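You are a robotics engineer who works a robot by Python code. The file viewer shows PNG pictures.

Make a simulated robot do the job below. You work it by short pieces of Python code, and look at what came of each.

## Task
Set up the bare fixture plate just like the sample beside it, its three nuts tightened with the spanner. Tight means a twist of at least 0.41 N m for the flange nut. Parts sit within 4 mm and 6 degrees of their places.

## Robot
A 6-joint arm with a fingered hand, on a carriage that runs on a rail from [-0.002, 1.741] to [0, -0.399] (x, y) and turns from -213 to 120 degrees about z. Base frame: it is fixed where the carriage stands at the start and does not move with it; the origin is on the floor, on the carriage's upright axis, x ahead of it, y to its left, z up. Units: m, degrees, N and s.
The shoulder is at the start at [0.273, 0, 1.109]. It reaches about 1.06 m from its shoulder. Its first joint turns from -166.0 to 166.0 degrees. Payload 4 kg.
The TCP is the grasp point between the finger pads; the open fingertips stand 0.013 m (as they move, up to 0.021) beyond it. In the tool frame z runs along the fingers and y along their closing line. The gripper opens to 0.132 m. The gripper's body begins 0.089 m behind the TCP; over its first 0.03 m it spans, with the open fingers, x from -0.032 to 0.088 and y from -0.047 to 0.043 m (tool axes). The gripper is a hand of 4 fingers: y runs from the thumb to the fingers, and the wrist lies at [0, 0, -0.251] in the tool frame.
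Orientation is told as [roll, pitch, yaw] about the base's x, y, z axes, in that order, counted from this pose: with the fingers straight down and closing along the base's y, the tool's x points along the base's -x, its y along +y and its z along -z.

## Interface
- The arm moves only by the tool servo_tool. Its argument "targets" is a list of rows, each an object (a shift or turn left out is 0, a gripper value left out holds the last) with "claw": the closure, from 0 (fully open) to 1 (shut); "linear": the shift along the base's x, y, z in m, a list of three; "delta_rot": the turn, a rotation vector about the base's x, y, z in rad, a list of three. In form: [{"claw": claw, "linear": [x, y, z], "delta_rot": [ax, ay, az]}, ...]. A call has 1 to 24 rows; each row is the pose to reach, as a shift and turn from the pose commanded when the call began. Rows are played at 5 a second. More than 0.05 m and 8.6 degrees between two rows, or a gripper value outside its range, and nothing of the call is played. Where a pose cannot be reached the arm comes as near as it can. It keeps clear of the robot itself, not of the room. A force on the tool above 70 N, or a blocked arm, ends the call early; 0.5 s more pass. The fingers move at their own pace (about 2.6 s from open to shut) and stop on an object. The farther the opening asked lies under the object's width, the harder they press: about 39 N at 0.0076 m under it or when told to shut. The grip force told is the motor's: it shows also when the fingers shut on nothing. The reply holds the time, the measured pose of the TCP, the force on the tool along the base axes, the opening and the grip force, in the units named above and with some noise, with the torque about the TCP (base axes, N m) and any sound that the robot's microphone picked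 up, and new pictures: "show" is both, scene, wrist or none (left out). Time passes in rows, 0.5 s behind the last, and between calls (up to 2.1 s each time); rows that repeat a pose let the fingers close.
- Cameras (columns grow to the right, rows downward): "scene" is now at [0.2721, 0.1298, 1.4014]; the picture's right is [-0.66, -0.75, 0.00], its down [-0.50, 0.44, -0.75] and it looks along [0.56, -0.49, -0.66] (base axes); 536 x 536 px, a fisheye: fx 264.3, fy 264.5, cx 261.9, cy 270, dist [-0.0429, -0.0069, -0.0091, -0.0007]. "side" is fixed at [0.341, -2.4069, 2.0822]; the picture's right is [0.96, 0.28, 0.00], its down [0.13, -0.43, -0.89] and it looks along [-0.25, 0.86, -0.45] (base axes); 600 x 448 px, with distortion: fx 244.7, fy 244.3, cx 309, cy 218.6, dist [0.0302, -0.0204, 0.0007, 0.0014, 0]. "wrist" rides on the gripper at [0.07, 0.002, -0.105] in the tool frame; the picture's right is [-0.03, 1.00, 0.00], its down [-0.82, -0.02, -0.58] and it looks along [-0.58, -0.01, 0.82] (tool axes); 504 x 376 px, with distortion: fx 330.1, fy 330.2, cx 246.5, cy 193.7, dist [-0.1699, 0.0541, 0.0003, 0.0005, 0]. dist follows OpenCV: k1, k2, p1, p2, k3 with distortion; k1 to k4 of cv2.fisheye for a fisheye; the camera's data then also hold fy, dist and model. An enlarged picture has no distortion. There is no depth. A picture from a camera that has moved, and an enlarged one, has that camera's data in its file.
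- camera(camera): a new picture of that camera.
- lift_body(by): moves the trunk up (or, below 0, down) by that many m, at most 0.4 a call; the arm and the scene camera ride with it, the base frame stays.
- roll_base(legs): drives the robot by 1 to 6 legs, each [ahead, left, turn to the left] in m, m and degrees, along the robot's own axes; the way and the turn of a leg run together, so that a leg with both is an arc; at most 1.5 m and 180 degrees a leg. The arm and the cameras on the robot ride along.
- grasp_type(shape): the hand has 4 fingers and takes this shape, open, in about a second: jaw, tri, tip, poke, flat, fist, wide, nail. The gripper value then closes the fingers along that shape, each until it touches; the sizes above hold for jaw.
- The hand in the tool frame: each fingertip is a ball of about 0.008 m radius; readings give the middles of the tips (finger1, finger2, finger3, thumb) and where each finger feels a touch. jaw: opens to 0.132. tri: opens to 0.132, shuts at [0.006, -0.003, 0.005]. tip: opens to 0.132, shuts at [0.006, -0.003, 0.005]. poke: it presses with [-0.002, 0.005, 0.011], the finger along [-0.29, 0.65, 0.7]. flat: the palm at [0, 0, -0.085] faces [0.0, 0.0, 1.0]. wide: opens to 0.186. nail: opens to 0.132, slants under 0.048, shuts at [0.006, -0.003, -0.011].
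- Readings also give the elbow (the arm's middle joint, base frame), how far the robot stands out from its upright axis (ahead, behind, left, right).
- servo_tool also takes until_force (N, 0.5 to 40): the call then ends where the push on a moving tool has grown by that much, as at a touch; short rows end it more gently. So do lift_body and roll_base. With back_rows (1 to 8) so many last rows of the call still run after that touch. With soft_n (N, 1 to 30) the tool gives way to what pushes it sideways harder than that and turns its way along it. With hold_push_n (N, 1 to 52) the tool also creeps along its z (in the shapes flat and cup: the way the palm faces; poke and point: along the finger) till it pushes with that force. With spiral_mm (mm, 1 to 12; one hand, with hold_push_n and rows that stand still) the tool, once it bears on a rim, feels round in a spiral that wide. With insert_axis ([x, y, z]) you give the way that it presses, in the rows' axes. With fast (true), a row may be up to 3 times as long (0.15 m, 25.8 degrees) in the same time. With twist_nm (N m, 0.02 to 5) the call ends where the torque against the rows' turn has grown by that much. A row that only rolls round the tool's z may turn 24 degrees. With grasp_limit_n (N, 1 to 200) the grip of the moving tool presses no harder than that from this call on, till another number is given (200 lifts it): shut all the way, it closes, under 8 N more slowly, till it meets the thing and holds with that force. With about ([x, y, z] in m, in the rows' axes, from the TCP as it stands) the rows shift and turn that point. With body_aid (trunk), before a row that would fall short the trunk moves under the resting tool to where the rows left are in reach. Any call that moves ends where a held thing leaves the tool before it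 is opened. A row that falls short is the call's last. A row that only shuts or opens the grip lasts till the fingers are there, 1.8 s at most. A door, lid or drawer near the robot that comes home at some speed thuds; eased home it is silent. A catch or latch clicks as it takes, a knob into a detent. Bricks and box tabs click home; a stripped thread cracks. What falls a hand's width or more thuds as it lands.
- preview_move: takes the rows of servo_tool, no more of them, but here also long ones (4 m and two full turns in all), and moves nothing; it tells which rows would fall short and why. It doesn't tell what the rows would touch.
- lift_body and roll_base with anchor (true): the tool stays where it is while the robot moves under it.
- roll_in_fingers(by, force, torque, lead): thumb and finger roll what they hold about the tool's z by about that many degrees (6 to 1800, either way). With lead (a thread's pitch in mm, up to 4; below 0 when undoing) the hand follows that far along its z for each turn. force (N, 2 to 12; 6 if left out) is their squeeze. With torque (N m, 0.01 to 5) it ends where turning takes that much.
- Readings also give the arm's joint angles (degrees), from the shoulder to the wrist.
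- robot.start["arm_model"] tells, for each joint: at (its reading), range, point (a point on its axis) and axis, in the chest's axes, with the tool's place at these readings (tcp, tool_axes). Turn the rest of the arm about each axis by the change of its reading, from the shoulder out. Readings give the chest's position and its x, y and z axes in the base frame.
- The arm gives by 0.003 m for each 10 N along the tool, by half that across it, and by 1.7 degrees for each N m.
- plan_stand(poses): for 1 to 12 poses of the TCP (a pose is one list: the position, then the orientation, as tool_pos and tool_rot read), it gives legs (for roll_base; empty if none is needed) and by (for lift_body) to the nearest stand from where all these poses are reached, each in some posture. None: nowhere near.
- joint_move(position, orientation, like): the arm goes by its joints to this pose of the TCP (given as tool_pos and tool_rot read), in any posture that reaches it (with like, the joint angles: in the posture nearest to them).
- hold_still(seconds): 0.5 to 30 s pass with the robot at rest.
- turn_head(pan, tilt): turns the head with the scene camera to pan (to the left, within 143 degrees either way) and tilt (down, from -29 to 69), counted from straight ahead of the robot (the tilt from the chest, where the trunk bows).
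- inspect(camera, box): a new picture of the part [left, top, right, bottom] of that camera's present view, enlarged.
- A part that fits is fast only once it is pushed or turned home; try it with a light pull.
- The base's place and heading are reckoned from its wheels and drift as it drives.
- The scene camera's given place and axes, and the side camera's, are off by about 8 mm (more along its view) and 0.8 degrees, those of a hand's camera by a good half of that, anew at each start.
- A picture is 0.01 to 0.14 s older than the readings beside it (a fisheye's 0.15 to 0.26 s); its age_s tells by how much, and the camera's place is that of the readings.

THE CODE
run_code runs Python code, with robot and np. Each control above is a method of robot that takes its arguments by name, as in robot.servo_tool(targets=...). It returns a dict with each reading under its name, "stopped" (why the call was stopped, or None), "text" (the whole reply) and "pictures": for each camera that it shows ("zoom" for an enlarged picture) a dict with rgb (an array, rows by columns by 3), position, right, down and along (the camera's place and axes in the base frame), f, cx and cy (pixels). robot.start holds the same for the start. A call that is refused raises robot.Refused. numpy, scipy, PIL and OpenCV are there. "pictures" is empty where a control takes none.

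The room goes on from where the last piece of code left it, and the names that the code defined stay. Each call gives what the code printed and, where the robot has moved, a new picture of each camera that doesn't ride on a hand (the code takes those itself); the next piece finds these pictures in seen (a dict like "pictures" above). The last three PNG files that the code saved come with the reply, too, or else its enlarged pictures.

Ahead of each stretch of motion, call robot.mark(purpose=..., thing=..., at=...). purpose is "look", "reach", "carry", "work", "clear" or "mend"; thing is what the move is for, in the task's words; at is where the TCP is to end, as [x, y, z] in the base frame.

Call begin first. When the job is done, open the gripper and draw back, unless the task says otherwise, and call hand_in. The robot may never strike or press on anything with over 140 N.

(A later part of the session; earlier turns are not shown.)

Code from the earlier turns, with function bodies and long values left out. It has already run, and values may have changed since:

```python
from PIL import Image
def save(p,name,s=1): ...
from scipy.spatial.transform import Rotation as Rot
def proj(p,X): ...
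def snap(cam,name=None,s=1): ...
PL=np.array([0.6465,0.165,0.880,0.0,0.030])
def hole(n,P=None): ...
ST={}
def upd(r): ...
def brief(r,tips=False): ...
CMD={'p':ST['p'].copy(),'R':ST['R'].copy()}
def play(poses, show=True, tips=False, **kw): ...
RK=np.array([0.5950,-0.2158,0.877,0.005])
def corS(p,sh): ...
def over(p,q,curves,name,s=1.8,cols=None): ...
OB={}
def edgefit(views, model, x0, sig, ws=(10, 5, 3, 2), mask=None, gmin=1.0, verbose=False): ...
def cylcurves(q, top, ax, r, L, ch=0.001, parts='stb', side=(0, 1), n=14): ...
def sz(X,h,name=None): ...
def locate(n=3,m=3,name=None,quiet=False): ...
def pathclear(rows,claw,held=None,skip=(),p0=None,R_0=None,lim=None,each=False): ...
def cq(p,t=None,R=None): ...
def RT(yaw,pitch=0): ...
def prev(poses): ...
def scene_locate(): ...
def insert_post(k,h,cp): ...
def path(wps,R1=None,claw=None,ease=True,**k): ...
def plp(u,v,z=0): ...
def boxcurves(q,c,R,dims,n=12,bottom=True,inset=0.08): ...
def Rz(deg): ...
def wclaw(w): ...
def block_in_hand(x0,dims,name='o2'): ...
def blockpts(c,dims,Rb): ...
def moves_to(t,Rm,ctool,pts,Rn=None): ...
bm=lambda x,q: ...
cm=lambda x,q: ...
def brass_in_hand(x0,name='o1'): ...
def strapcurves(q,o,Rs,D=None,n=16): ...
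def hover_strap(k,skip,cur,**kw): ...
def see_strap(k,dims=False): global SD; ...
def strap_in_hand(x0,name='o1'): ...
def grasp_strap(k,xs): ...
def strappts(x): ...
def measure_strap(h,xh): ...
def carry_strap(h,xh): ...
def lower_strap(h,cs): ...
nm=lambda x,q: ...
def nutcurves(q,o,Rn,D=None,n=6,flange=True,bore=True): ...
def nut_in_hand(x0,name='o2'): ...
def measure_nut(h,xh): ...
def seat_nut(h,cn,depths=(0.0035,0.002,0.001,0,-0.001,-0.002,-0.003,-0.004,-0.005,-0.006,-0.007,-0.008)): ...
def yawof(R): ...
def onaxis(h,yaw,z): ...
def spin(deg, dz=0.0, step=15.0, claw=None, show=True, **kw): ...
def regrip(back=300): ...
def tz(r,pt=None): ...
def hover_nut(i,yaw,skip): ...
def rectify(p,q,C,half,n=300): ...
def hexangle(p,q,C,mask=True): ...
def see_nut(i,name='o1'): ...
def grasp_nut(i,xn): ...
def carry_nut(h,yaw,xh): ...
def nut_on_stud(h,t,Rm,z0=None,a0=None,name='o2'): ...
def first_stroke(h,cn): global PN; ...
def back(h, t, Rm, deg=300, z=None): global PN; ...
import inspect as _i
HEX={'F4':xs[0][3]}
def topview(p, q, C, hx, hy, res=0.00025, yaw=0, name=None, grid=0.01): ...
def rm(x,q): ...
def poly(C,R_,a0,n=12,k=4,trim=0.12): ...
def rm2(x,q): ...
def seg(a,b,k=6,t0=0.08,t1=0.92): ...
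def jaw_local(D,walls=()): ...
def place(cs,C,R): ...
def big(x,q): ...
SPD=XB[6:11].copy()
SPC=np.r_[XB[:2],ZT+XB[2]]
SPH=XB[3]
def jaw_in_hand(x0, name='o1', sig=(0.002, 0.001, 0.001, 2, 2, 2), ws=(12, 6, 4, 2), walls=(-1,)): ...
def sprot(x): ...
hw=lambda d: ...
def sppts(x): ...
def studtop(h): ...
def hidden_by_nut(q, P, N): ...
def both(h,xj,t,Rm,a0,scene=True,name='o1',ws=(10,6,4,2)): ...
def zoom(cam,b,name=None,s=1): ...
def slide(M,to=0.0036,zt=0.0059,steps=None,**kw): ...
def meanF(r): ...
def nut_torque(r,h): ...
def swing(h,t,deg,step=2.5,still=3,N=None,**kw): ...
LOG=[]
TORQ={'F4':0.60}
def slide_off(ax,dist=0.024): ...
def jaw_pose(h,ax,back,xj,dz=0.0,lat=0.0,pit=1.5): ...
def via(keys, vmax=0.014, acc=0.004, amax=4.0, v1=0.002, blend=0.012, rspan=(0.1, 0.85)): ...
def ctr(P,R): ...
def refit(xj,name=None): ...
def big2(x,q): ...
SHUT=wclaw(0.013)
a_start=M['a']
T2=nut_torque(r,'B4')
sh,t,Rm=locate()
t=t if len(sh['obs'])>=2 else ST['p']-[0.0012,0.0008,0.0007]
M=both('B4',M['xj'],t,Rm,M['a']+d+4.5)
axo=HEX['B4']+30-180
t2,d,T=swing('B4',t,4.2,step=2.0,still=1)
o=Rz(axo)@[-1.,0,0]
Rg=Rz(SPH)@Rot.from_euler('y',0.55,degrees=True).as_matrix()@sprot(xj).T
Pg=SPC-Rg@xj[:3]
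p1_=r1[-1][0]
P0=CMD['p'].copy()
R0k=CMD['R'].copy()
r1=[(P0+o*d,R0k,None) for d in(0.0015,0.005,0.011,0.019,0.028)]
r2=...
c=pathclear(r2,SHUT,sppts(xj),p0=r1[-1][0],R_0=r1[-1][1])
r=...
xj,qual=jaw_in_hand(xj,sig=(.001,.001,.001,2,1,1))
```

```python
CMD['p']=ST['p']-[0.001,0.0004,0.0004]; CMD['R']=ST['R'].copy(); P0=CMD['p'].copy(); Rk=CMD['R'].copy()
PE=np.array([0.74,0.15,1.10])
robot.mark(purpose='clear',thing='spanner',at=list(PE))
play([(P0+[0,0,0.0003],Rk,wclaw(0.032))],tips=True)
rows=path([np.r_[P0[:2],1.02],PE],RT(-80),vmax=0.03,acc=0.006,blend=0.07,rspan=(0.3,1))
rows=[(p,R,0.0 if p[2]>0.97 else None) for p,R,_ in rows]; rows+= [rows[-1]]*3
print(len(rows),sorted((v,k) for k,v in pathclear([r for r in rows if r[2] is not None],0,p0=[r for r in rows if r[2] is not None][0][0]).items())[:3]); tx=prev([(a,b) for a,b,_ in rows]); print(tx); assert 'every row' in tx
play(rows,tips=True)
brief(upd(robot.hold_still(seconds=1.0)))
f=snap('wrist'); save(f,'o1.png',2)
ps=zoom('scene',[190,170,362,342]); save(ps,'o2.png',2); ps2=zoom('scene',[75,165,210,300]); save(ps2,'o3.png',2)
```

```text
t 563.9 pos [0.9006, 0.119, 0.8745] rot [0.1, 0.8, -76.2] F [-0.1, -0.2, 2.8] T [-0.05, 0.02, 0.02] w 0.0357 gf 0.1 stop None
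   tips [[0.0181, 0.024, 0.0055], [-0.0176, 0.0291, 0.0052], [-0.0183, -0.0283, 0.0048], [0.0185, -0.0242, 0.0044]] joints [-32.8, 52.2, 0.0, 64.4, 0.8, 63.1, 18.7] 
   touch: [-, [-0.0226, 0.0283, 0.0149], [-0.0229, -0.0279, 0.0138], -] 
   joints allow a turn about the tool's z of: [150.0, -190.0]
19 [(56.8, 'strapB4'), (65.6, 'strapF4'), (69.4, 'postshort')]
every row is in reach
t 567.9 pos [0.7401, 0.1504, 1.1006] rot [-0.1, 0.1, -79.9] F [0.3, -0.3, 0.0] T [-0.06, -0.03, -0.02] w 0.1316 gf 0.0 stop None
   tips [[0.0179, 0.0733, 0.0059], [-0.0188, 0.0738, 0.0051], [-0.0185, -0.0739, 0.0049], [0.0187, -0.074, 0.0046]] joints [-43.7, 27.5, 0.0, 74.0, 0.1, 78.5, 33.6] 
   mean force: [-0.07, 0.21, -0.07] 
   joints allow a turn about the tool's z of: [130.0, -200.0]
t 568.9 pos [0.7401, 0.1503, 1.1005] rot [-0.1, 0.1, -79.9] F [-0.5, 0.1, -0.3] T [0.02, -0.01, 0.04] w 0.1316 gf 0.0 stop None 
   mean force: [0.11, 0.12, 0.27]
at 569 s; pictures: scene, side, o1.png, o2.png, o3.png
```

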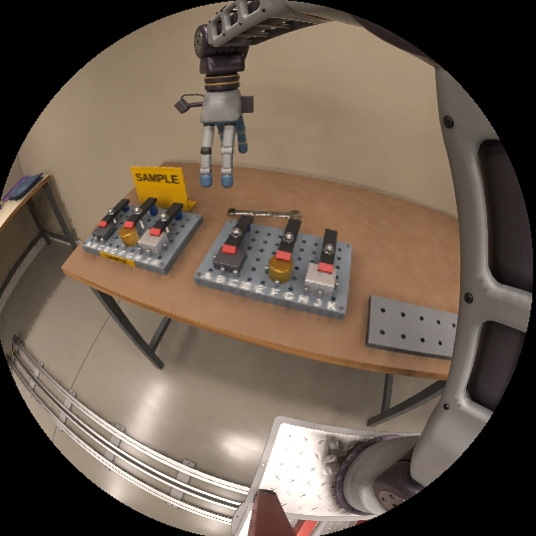

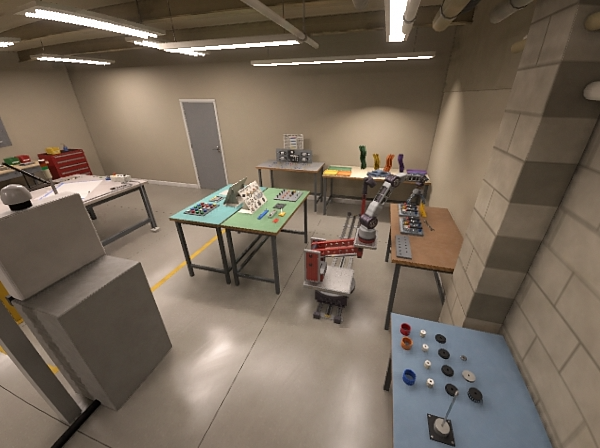

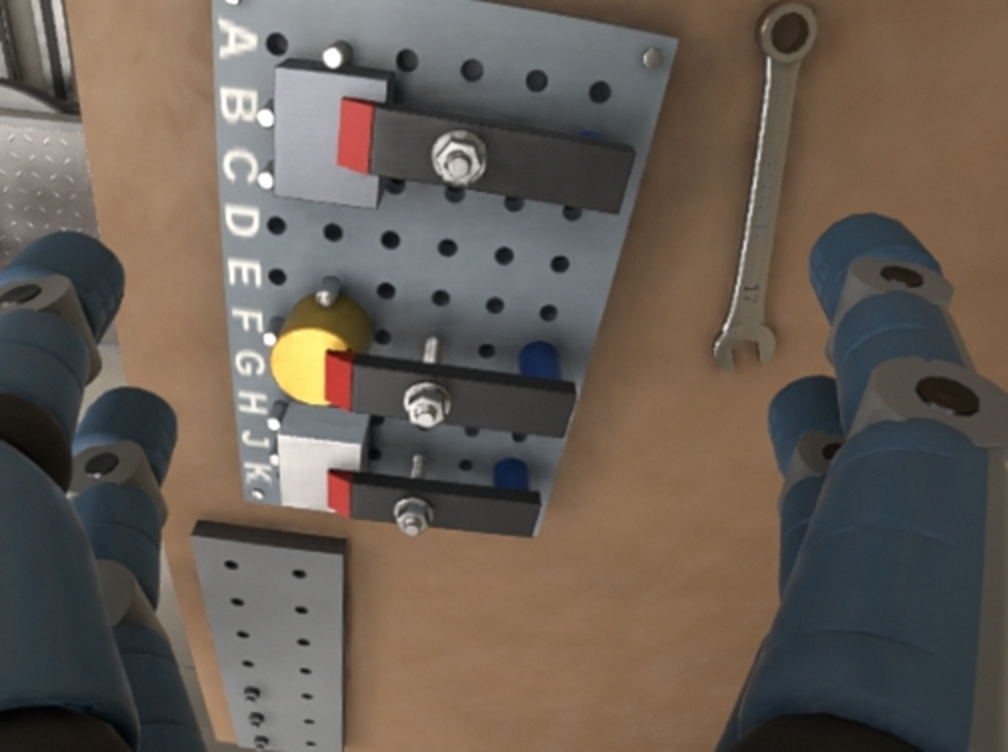

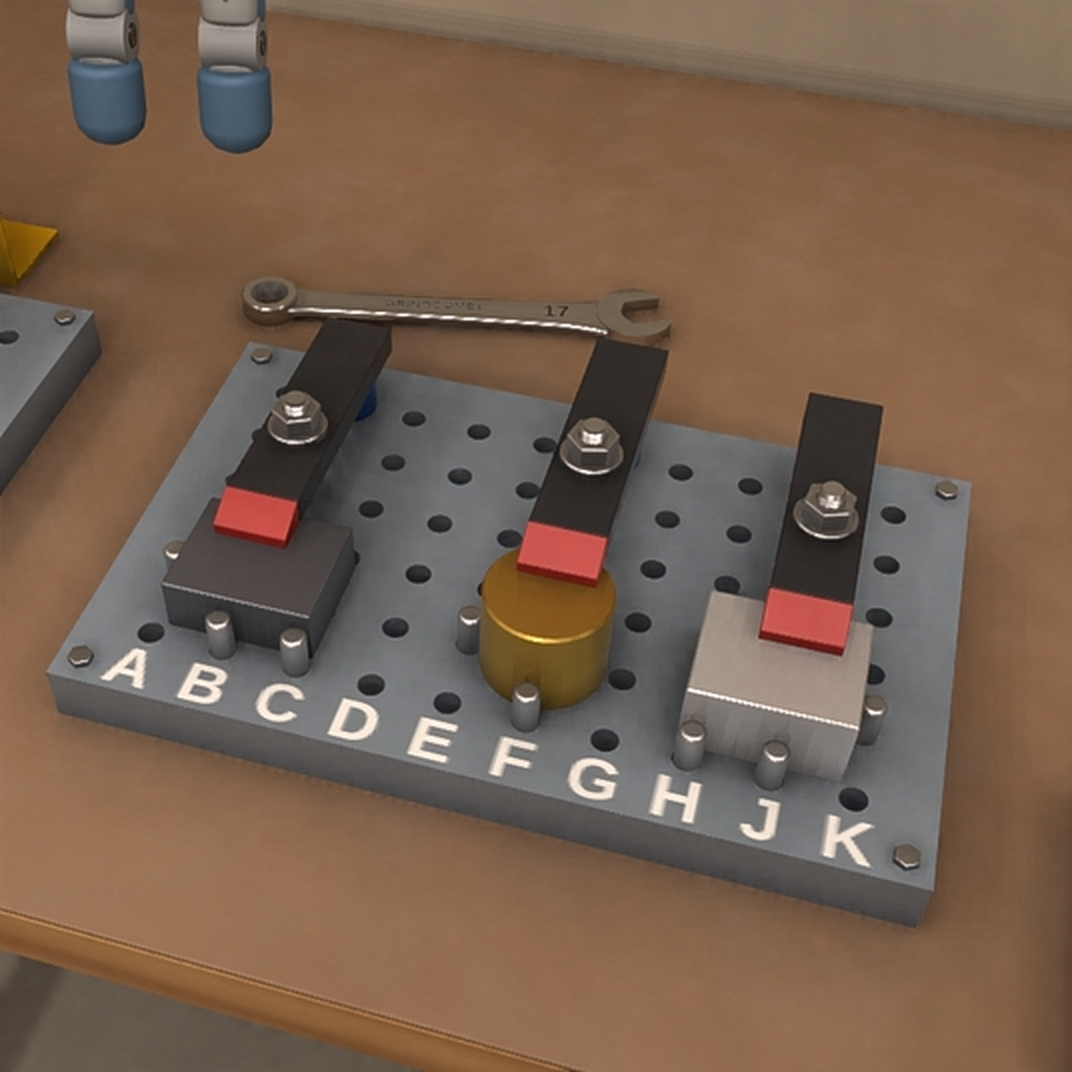

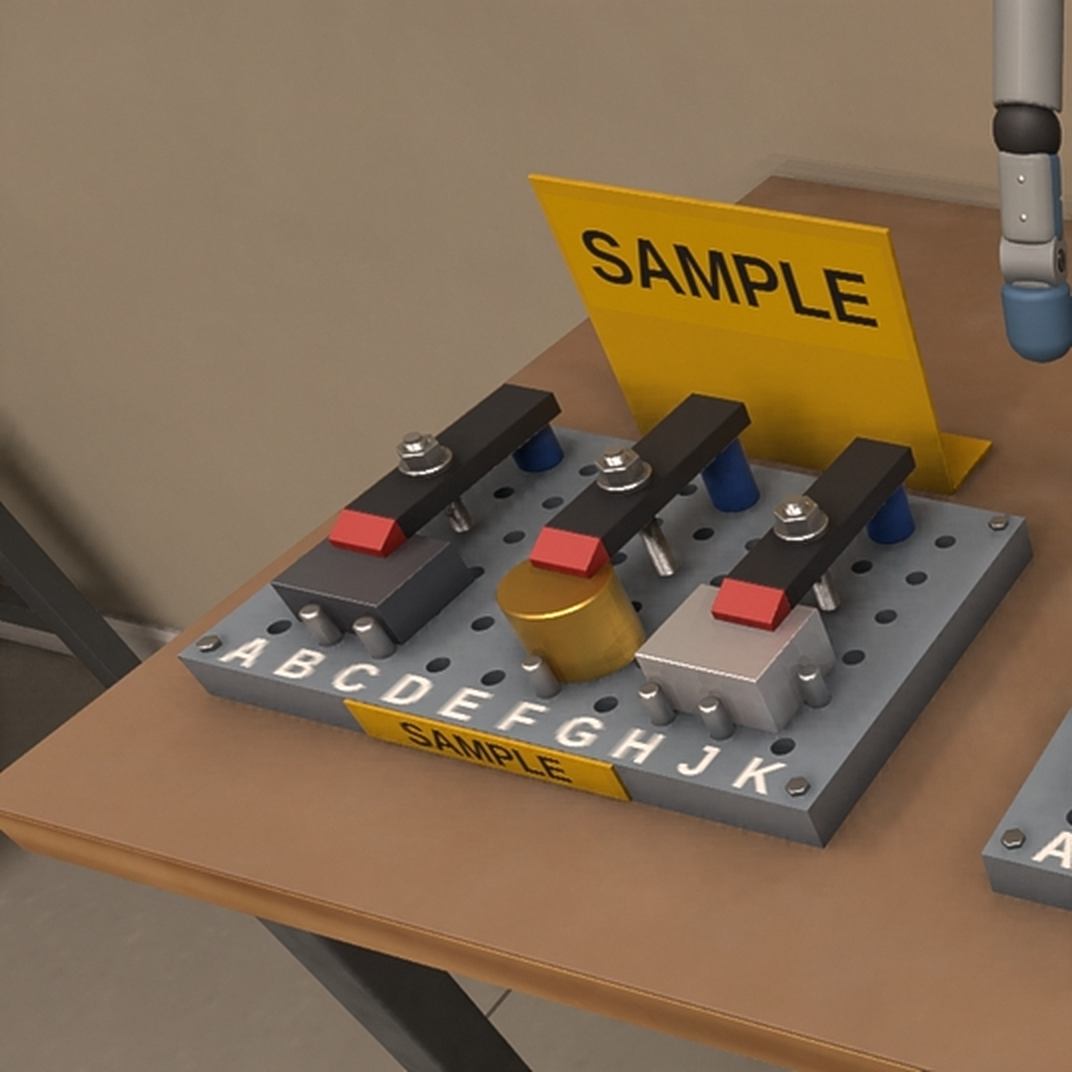

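```python
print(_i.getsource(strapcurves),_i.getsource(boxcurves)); print({k:OB[k] for k in('dark','alu','brass')})
shs=scene_locate(); sh,t,Rm=locate()
ims=[]
for h in('B4','F4','J4'):
    top=studtop(h)-[0,0,0.016]; ps=sz(top+[0.01,0,0],0.065); qs=corS(ps,shs)
    f=snap('wrist'); u=proj(cq(f,t,Rm),top+[0.01,0,0])[0]; w=0.078/np.linalg.norm(top-t)*330*0.72
    pw=zoom('wrist',[u[0]-w,max(0,u[1]-0.75*w),u[0]+w,max(0,u[1]-0.75*w)+1.5*w]); qw=cq(pw,t,Rm)
    m=lambda x,q: strapcurves(q,top+[x[0],x[1],x[3]],Rz(x[2]))
    x,qual=edgefit([(ps,qs),(pw,qw)],m,[0,0,0,0],[.002,.002,3,.001],ws=(12,6,4,2)); print(h,'strap offset mm',(x[[0,1,3]]*1e3).round(1),'yaw',round(x[2],2),qual)
    ims.append(over(pw,qw,m(x,qw),None,1.1))
Image.fromarray(np.hstack(ims)).save('o1.png')
pr=sz(np.r_[0.70,-0.40,RK[2]],0.10) if False else zoom('wrist',[90,255,190,376]); save(pr,'o3.png',1.6)
pj=sz(SPC,0.04); qj=corS(pj,shs); m=lambda x,q: place(jaw_local(SPD),np.r_[x[:2],SPC[2]],Rz(x[2]+15))
x,qual=edgefit([(pj,qj)],m,np.r_[SPC[:2],SPH],[.003,.003,3],ws=(10,6,4,2)); print('spanner head off mm',((x[:2]-SPC[:2])*1e3).round(1),'turn',round(x[2]-SPH,1),qual)
```

```text
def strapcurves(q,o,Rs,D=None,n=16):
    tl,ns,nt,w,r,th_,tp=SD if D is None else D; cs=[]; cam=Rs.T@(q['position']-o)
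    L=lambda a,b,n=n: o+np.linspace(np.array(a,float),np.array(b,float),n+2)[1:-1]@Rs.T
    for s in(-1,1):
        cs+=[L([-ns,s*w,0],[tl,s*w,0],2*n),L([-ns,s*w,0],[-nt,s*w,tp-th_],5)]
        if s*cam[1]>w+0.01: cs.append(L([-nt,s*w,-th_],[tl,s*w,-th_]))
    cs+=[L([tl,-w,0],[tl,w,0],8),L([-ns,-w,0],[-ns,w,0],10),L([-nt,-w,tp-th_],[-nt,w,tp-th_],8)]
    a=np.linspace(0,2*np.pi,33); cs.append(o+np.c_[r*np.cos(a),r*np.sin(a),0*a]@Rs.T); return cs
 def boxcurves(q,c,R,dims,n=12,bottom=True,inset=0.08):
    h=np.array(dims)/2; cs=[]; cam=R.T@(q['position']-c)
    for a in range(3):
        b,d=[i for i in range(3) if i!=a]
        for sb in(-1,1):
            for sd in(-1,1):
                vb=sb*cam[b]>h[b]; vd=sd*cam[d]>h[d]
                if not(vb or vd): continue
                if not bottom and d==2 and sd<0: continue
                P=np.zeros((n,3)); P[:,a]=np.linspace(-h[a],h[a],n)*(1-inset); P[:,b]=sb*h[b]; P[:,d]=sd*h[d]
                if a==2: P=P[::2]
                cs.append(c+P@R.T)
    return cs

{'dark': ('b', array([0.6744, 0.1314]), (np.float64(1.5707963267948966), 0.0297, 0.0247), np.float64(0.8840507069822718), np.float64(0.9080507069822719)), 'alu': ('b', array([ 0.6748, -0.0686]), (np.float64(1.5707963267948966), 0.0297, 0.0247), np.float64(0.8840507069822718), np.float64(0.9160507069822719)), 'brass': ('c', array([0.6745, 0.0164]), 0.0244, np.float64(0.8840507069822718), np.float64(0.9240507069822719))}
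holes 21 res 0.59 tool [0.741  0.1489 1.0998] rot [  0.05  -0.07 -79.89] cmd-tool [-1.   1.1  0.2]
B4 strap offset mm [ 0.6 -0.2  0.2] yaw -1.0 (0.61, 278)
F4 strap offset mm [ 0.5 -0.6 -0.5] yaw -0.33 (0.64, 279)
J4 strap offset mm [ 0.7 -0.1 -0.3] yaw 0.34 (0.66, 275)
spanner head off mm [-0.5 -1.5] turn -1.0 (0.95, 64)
at 569 s; pictures: o1.png, o3.png
```

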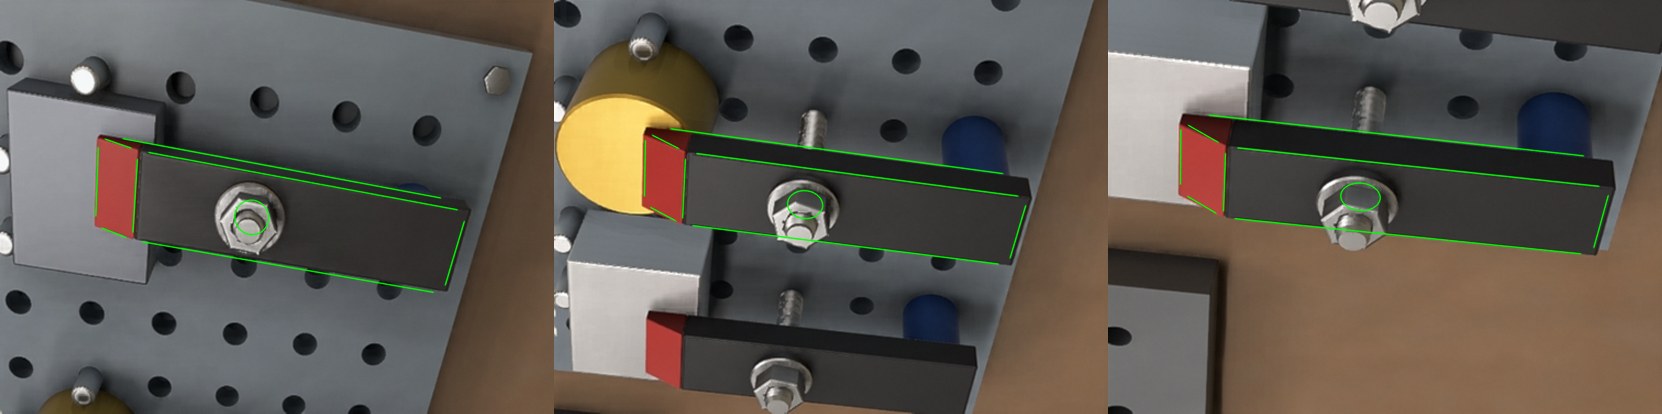

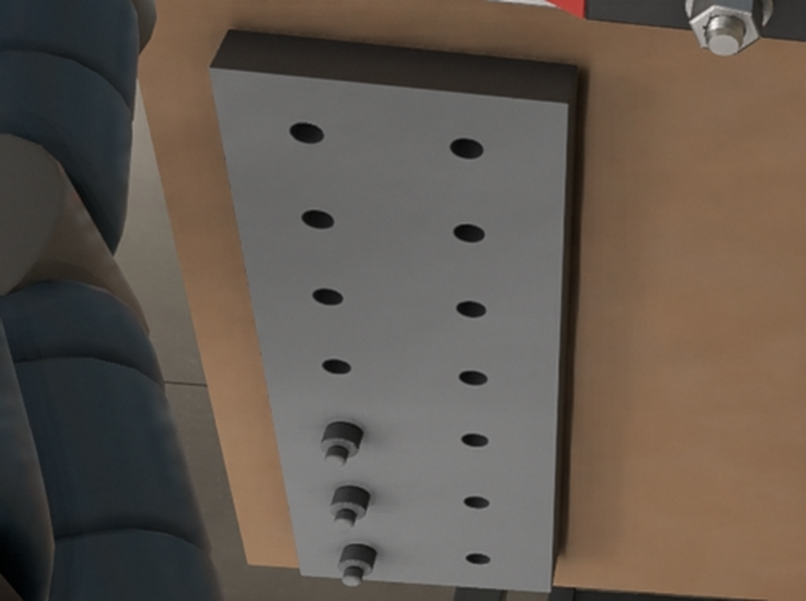

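```python
ims=[]
def views_at(X,h):
    ps=sz(X,h); f=snap('wrist'); q=cq(f,t,Rm); u=proj(q,X)[0]; w=h/np.linalg.norm(X-q['position'])*330*1.25
    y0=max(0,u[1]-0.75*w); pw=zoom('wrist',[u[0]-w,y0,u[0]+w,y0+1.5*w]); return [(ps,corS(ps,shs)),(pw,cq(pw,t,Rm))]
for k in('dark','alu'):
    o_=OB[k]; H=o_[4]-o_[3]; c=np.r_[o_[1],o_[3]+H/2]; V=views_at(c,0.05)
    m=lambda x,q: boxcurves(q,c+[x[0],x[1],0],Rz(x[2]),[0.0494,0.0594,H])
    x,qual=edgefit(V,m,[0,0,0],[.002,.002,3],ws=(10,6,4,2)); print(k,'centre',(c[:2]+x[:2]).round(4),'moved mm',(x[:2]*1e3).round(1),'yaw',round(x[2],2),qual); ims.append(over(*V[0],m(x,V[0][1]),None,1.0))
o_=OB['brass']; c=np.r_[o_[1],o_[4]]; V=views_at(c-[0,0,0.02],0.05)
m=lambda x,q: cylcurves(q,c+[x[0],x[1],0],[0,0,1],0.0244,0.04)
x,qual=edgefit(V,m,[0,0],[.002,.002],ws=(10,6,4,2)); print('brass off F2 mm',((c[:2]+x-hole('F2')[:2])*1e3).round(1),qual); ims.append(over(*V[0],m(x,V[0][1]),None,1.0))
Image.fromarray(np.hstack(ims)).save('o1.png')
print('pin tops',{k:round((v[4]-PL[2])*1e3,1) for k,v in OB.items() if k.startswith('pin')})
ps=zoom('scene',[200,235,345,305]); qs=corS(ps,shs); hp=np.median([v[4]-PL[2] for k,v in OB.items() if k.startswith('pin')])
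over(ps,qs,sum([cylcurves(qs,hole(a)+[0,0,hp],[0,0,1],0.005,hp,parts='sT') for a in('A2','B1','C1','E2','F1','H1','J1','K2')],[]),'o2',2.6)
```

```text
dark centre [0.6748 0.1314] moved mm [ 0.4 -0. ] yaw -0.58 (0.64, 143)
alu centre [ 0.6753 -0.0682] moved mm [0.5 0.3] yaw 0.39 (0.69, 124)
brass off F2 mm [0.1 0.9] (0.86, 92)
pin tops {'pinG': np.float64(17.5), 'pinA': np.float64(17.5), 'pinH': np.float64(17.5), 'pinC': np.float64(17.5), 'pinB': np.float64(17.5), 'pinD': np.float64(17.5), 'pinE': np.float64(17.5), 'pinF': np.float64(17.5)}
at 569 s; pictures: o1.png, o2.png
```

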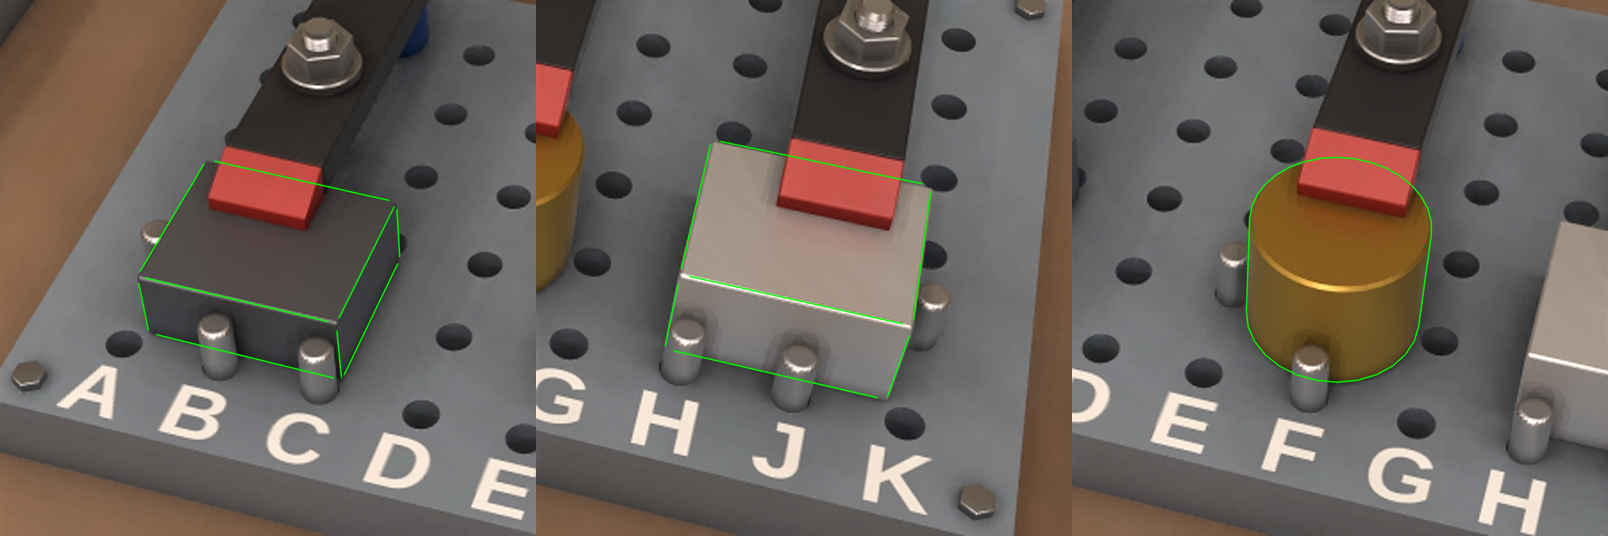

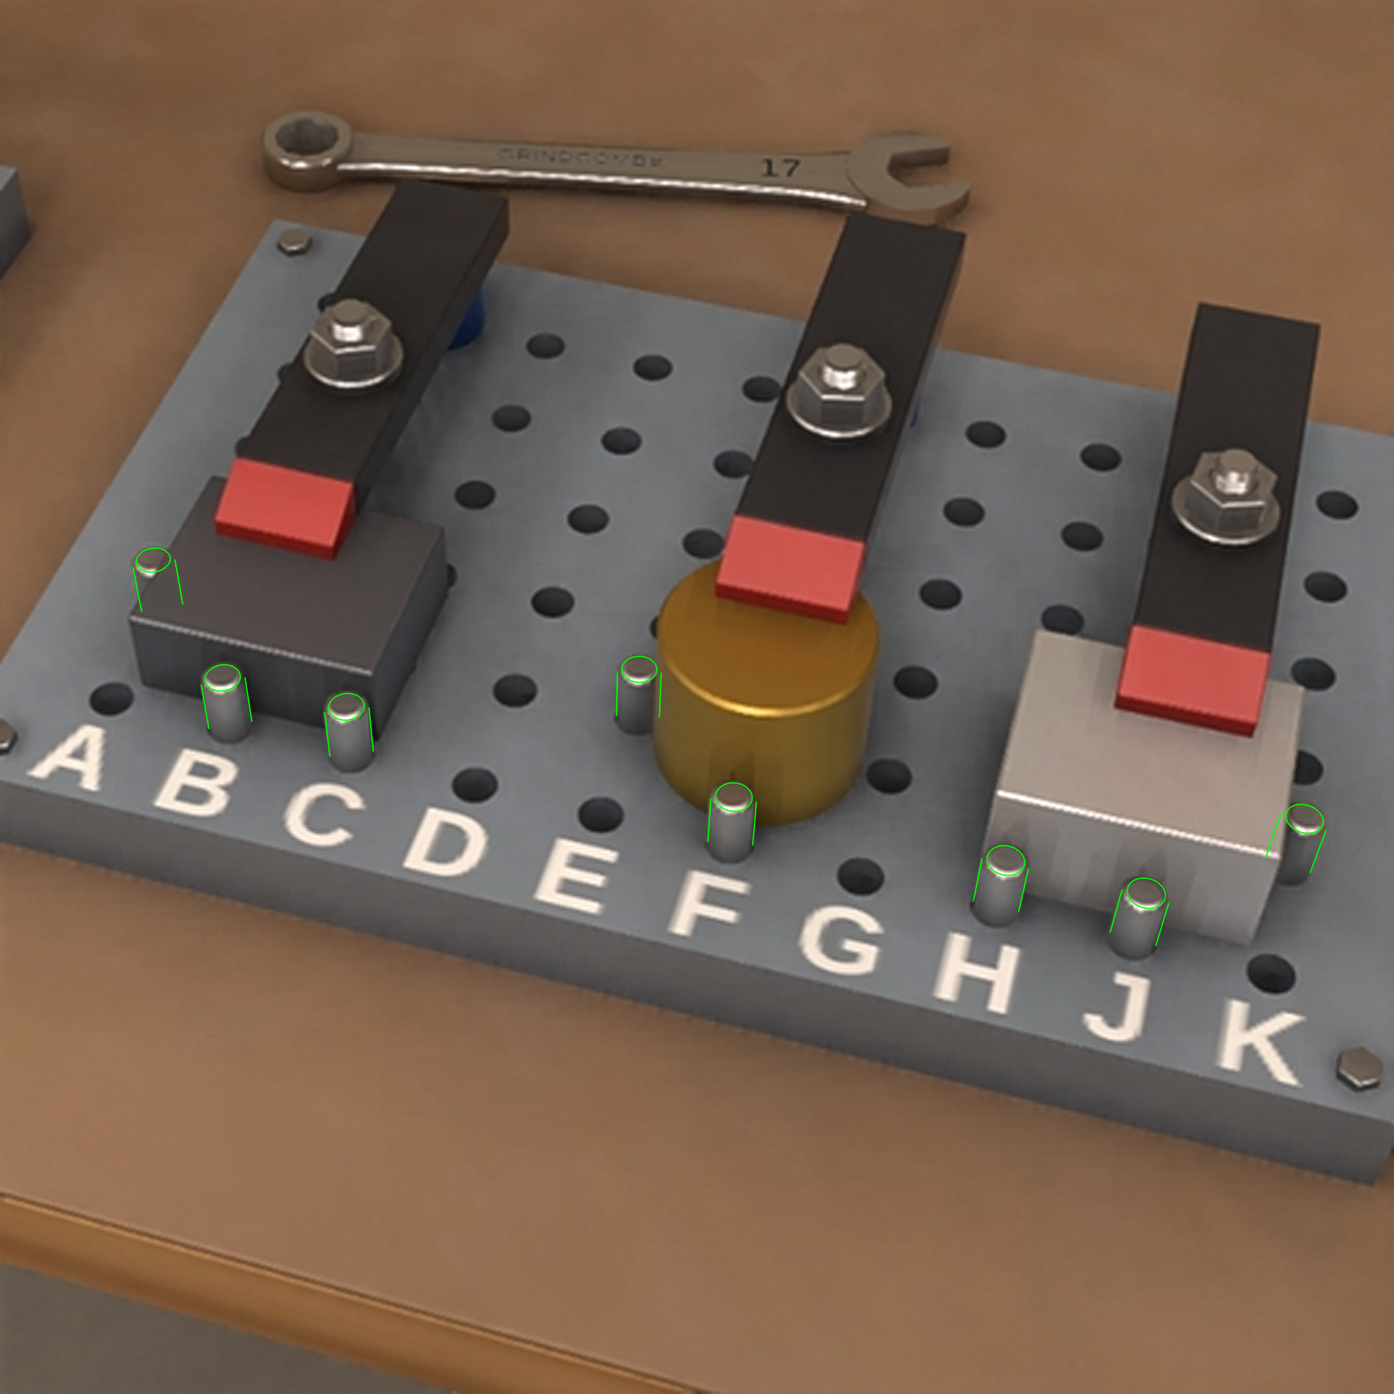

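Request:
hand_in()

```text
Handed in.
```

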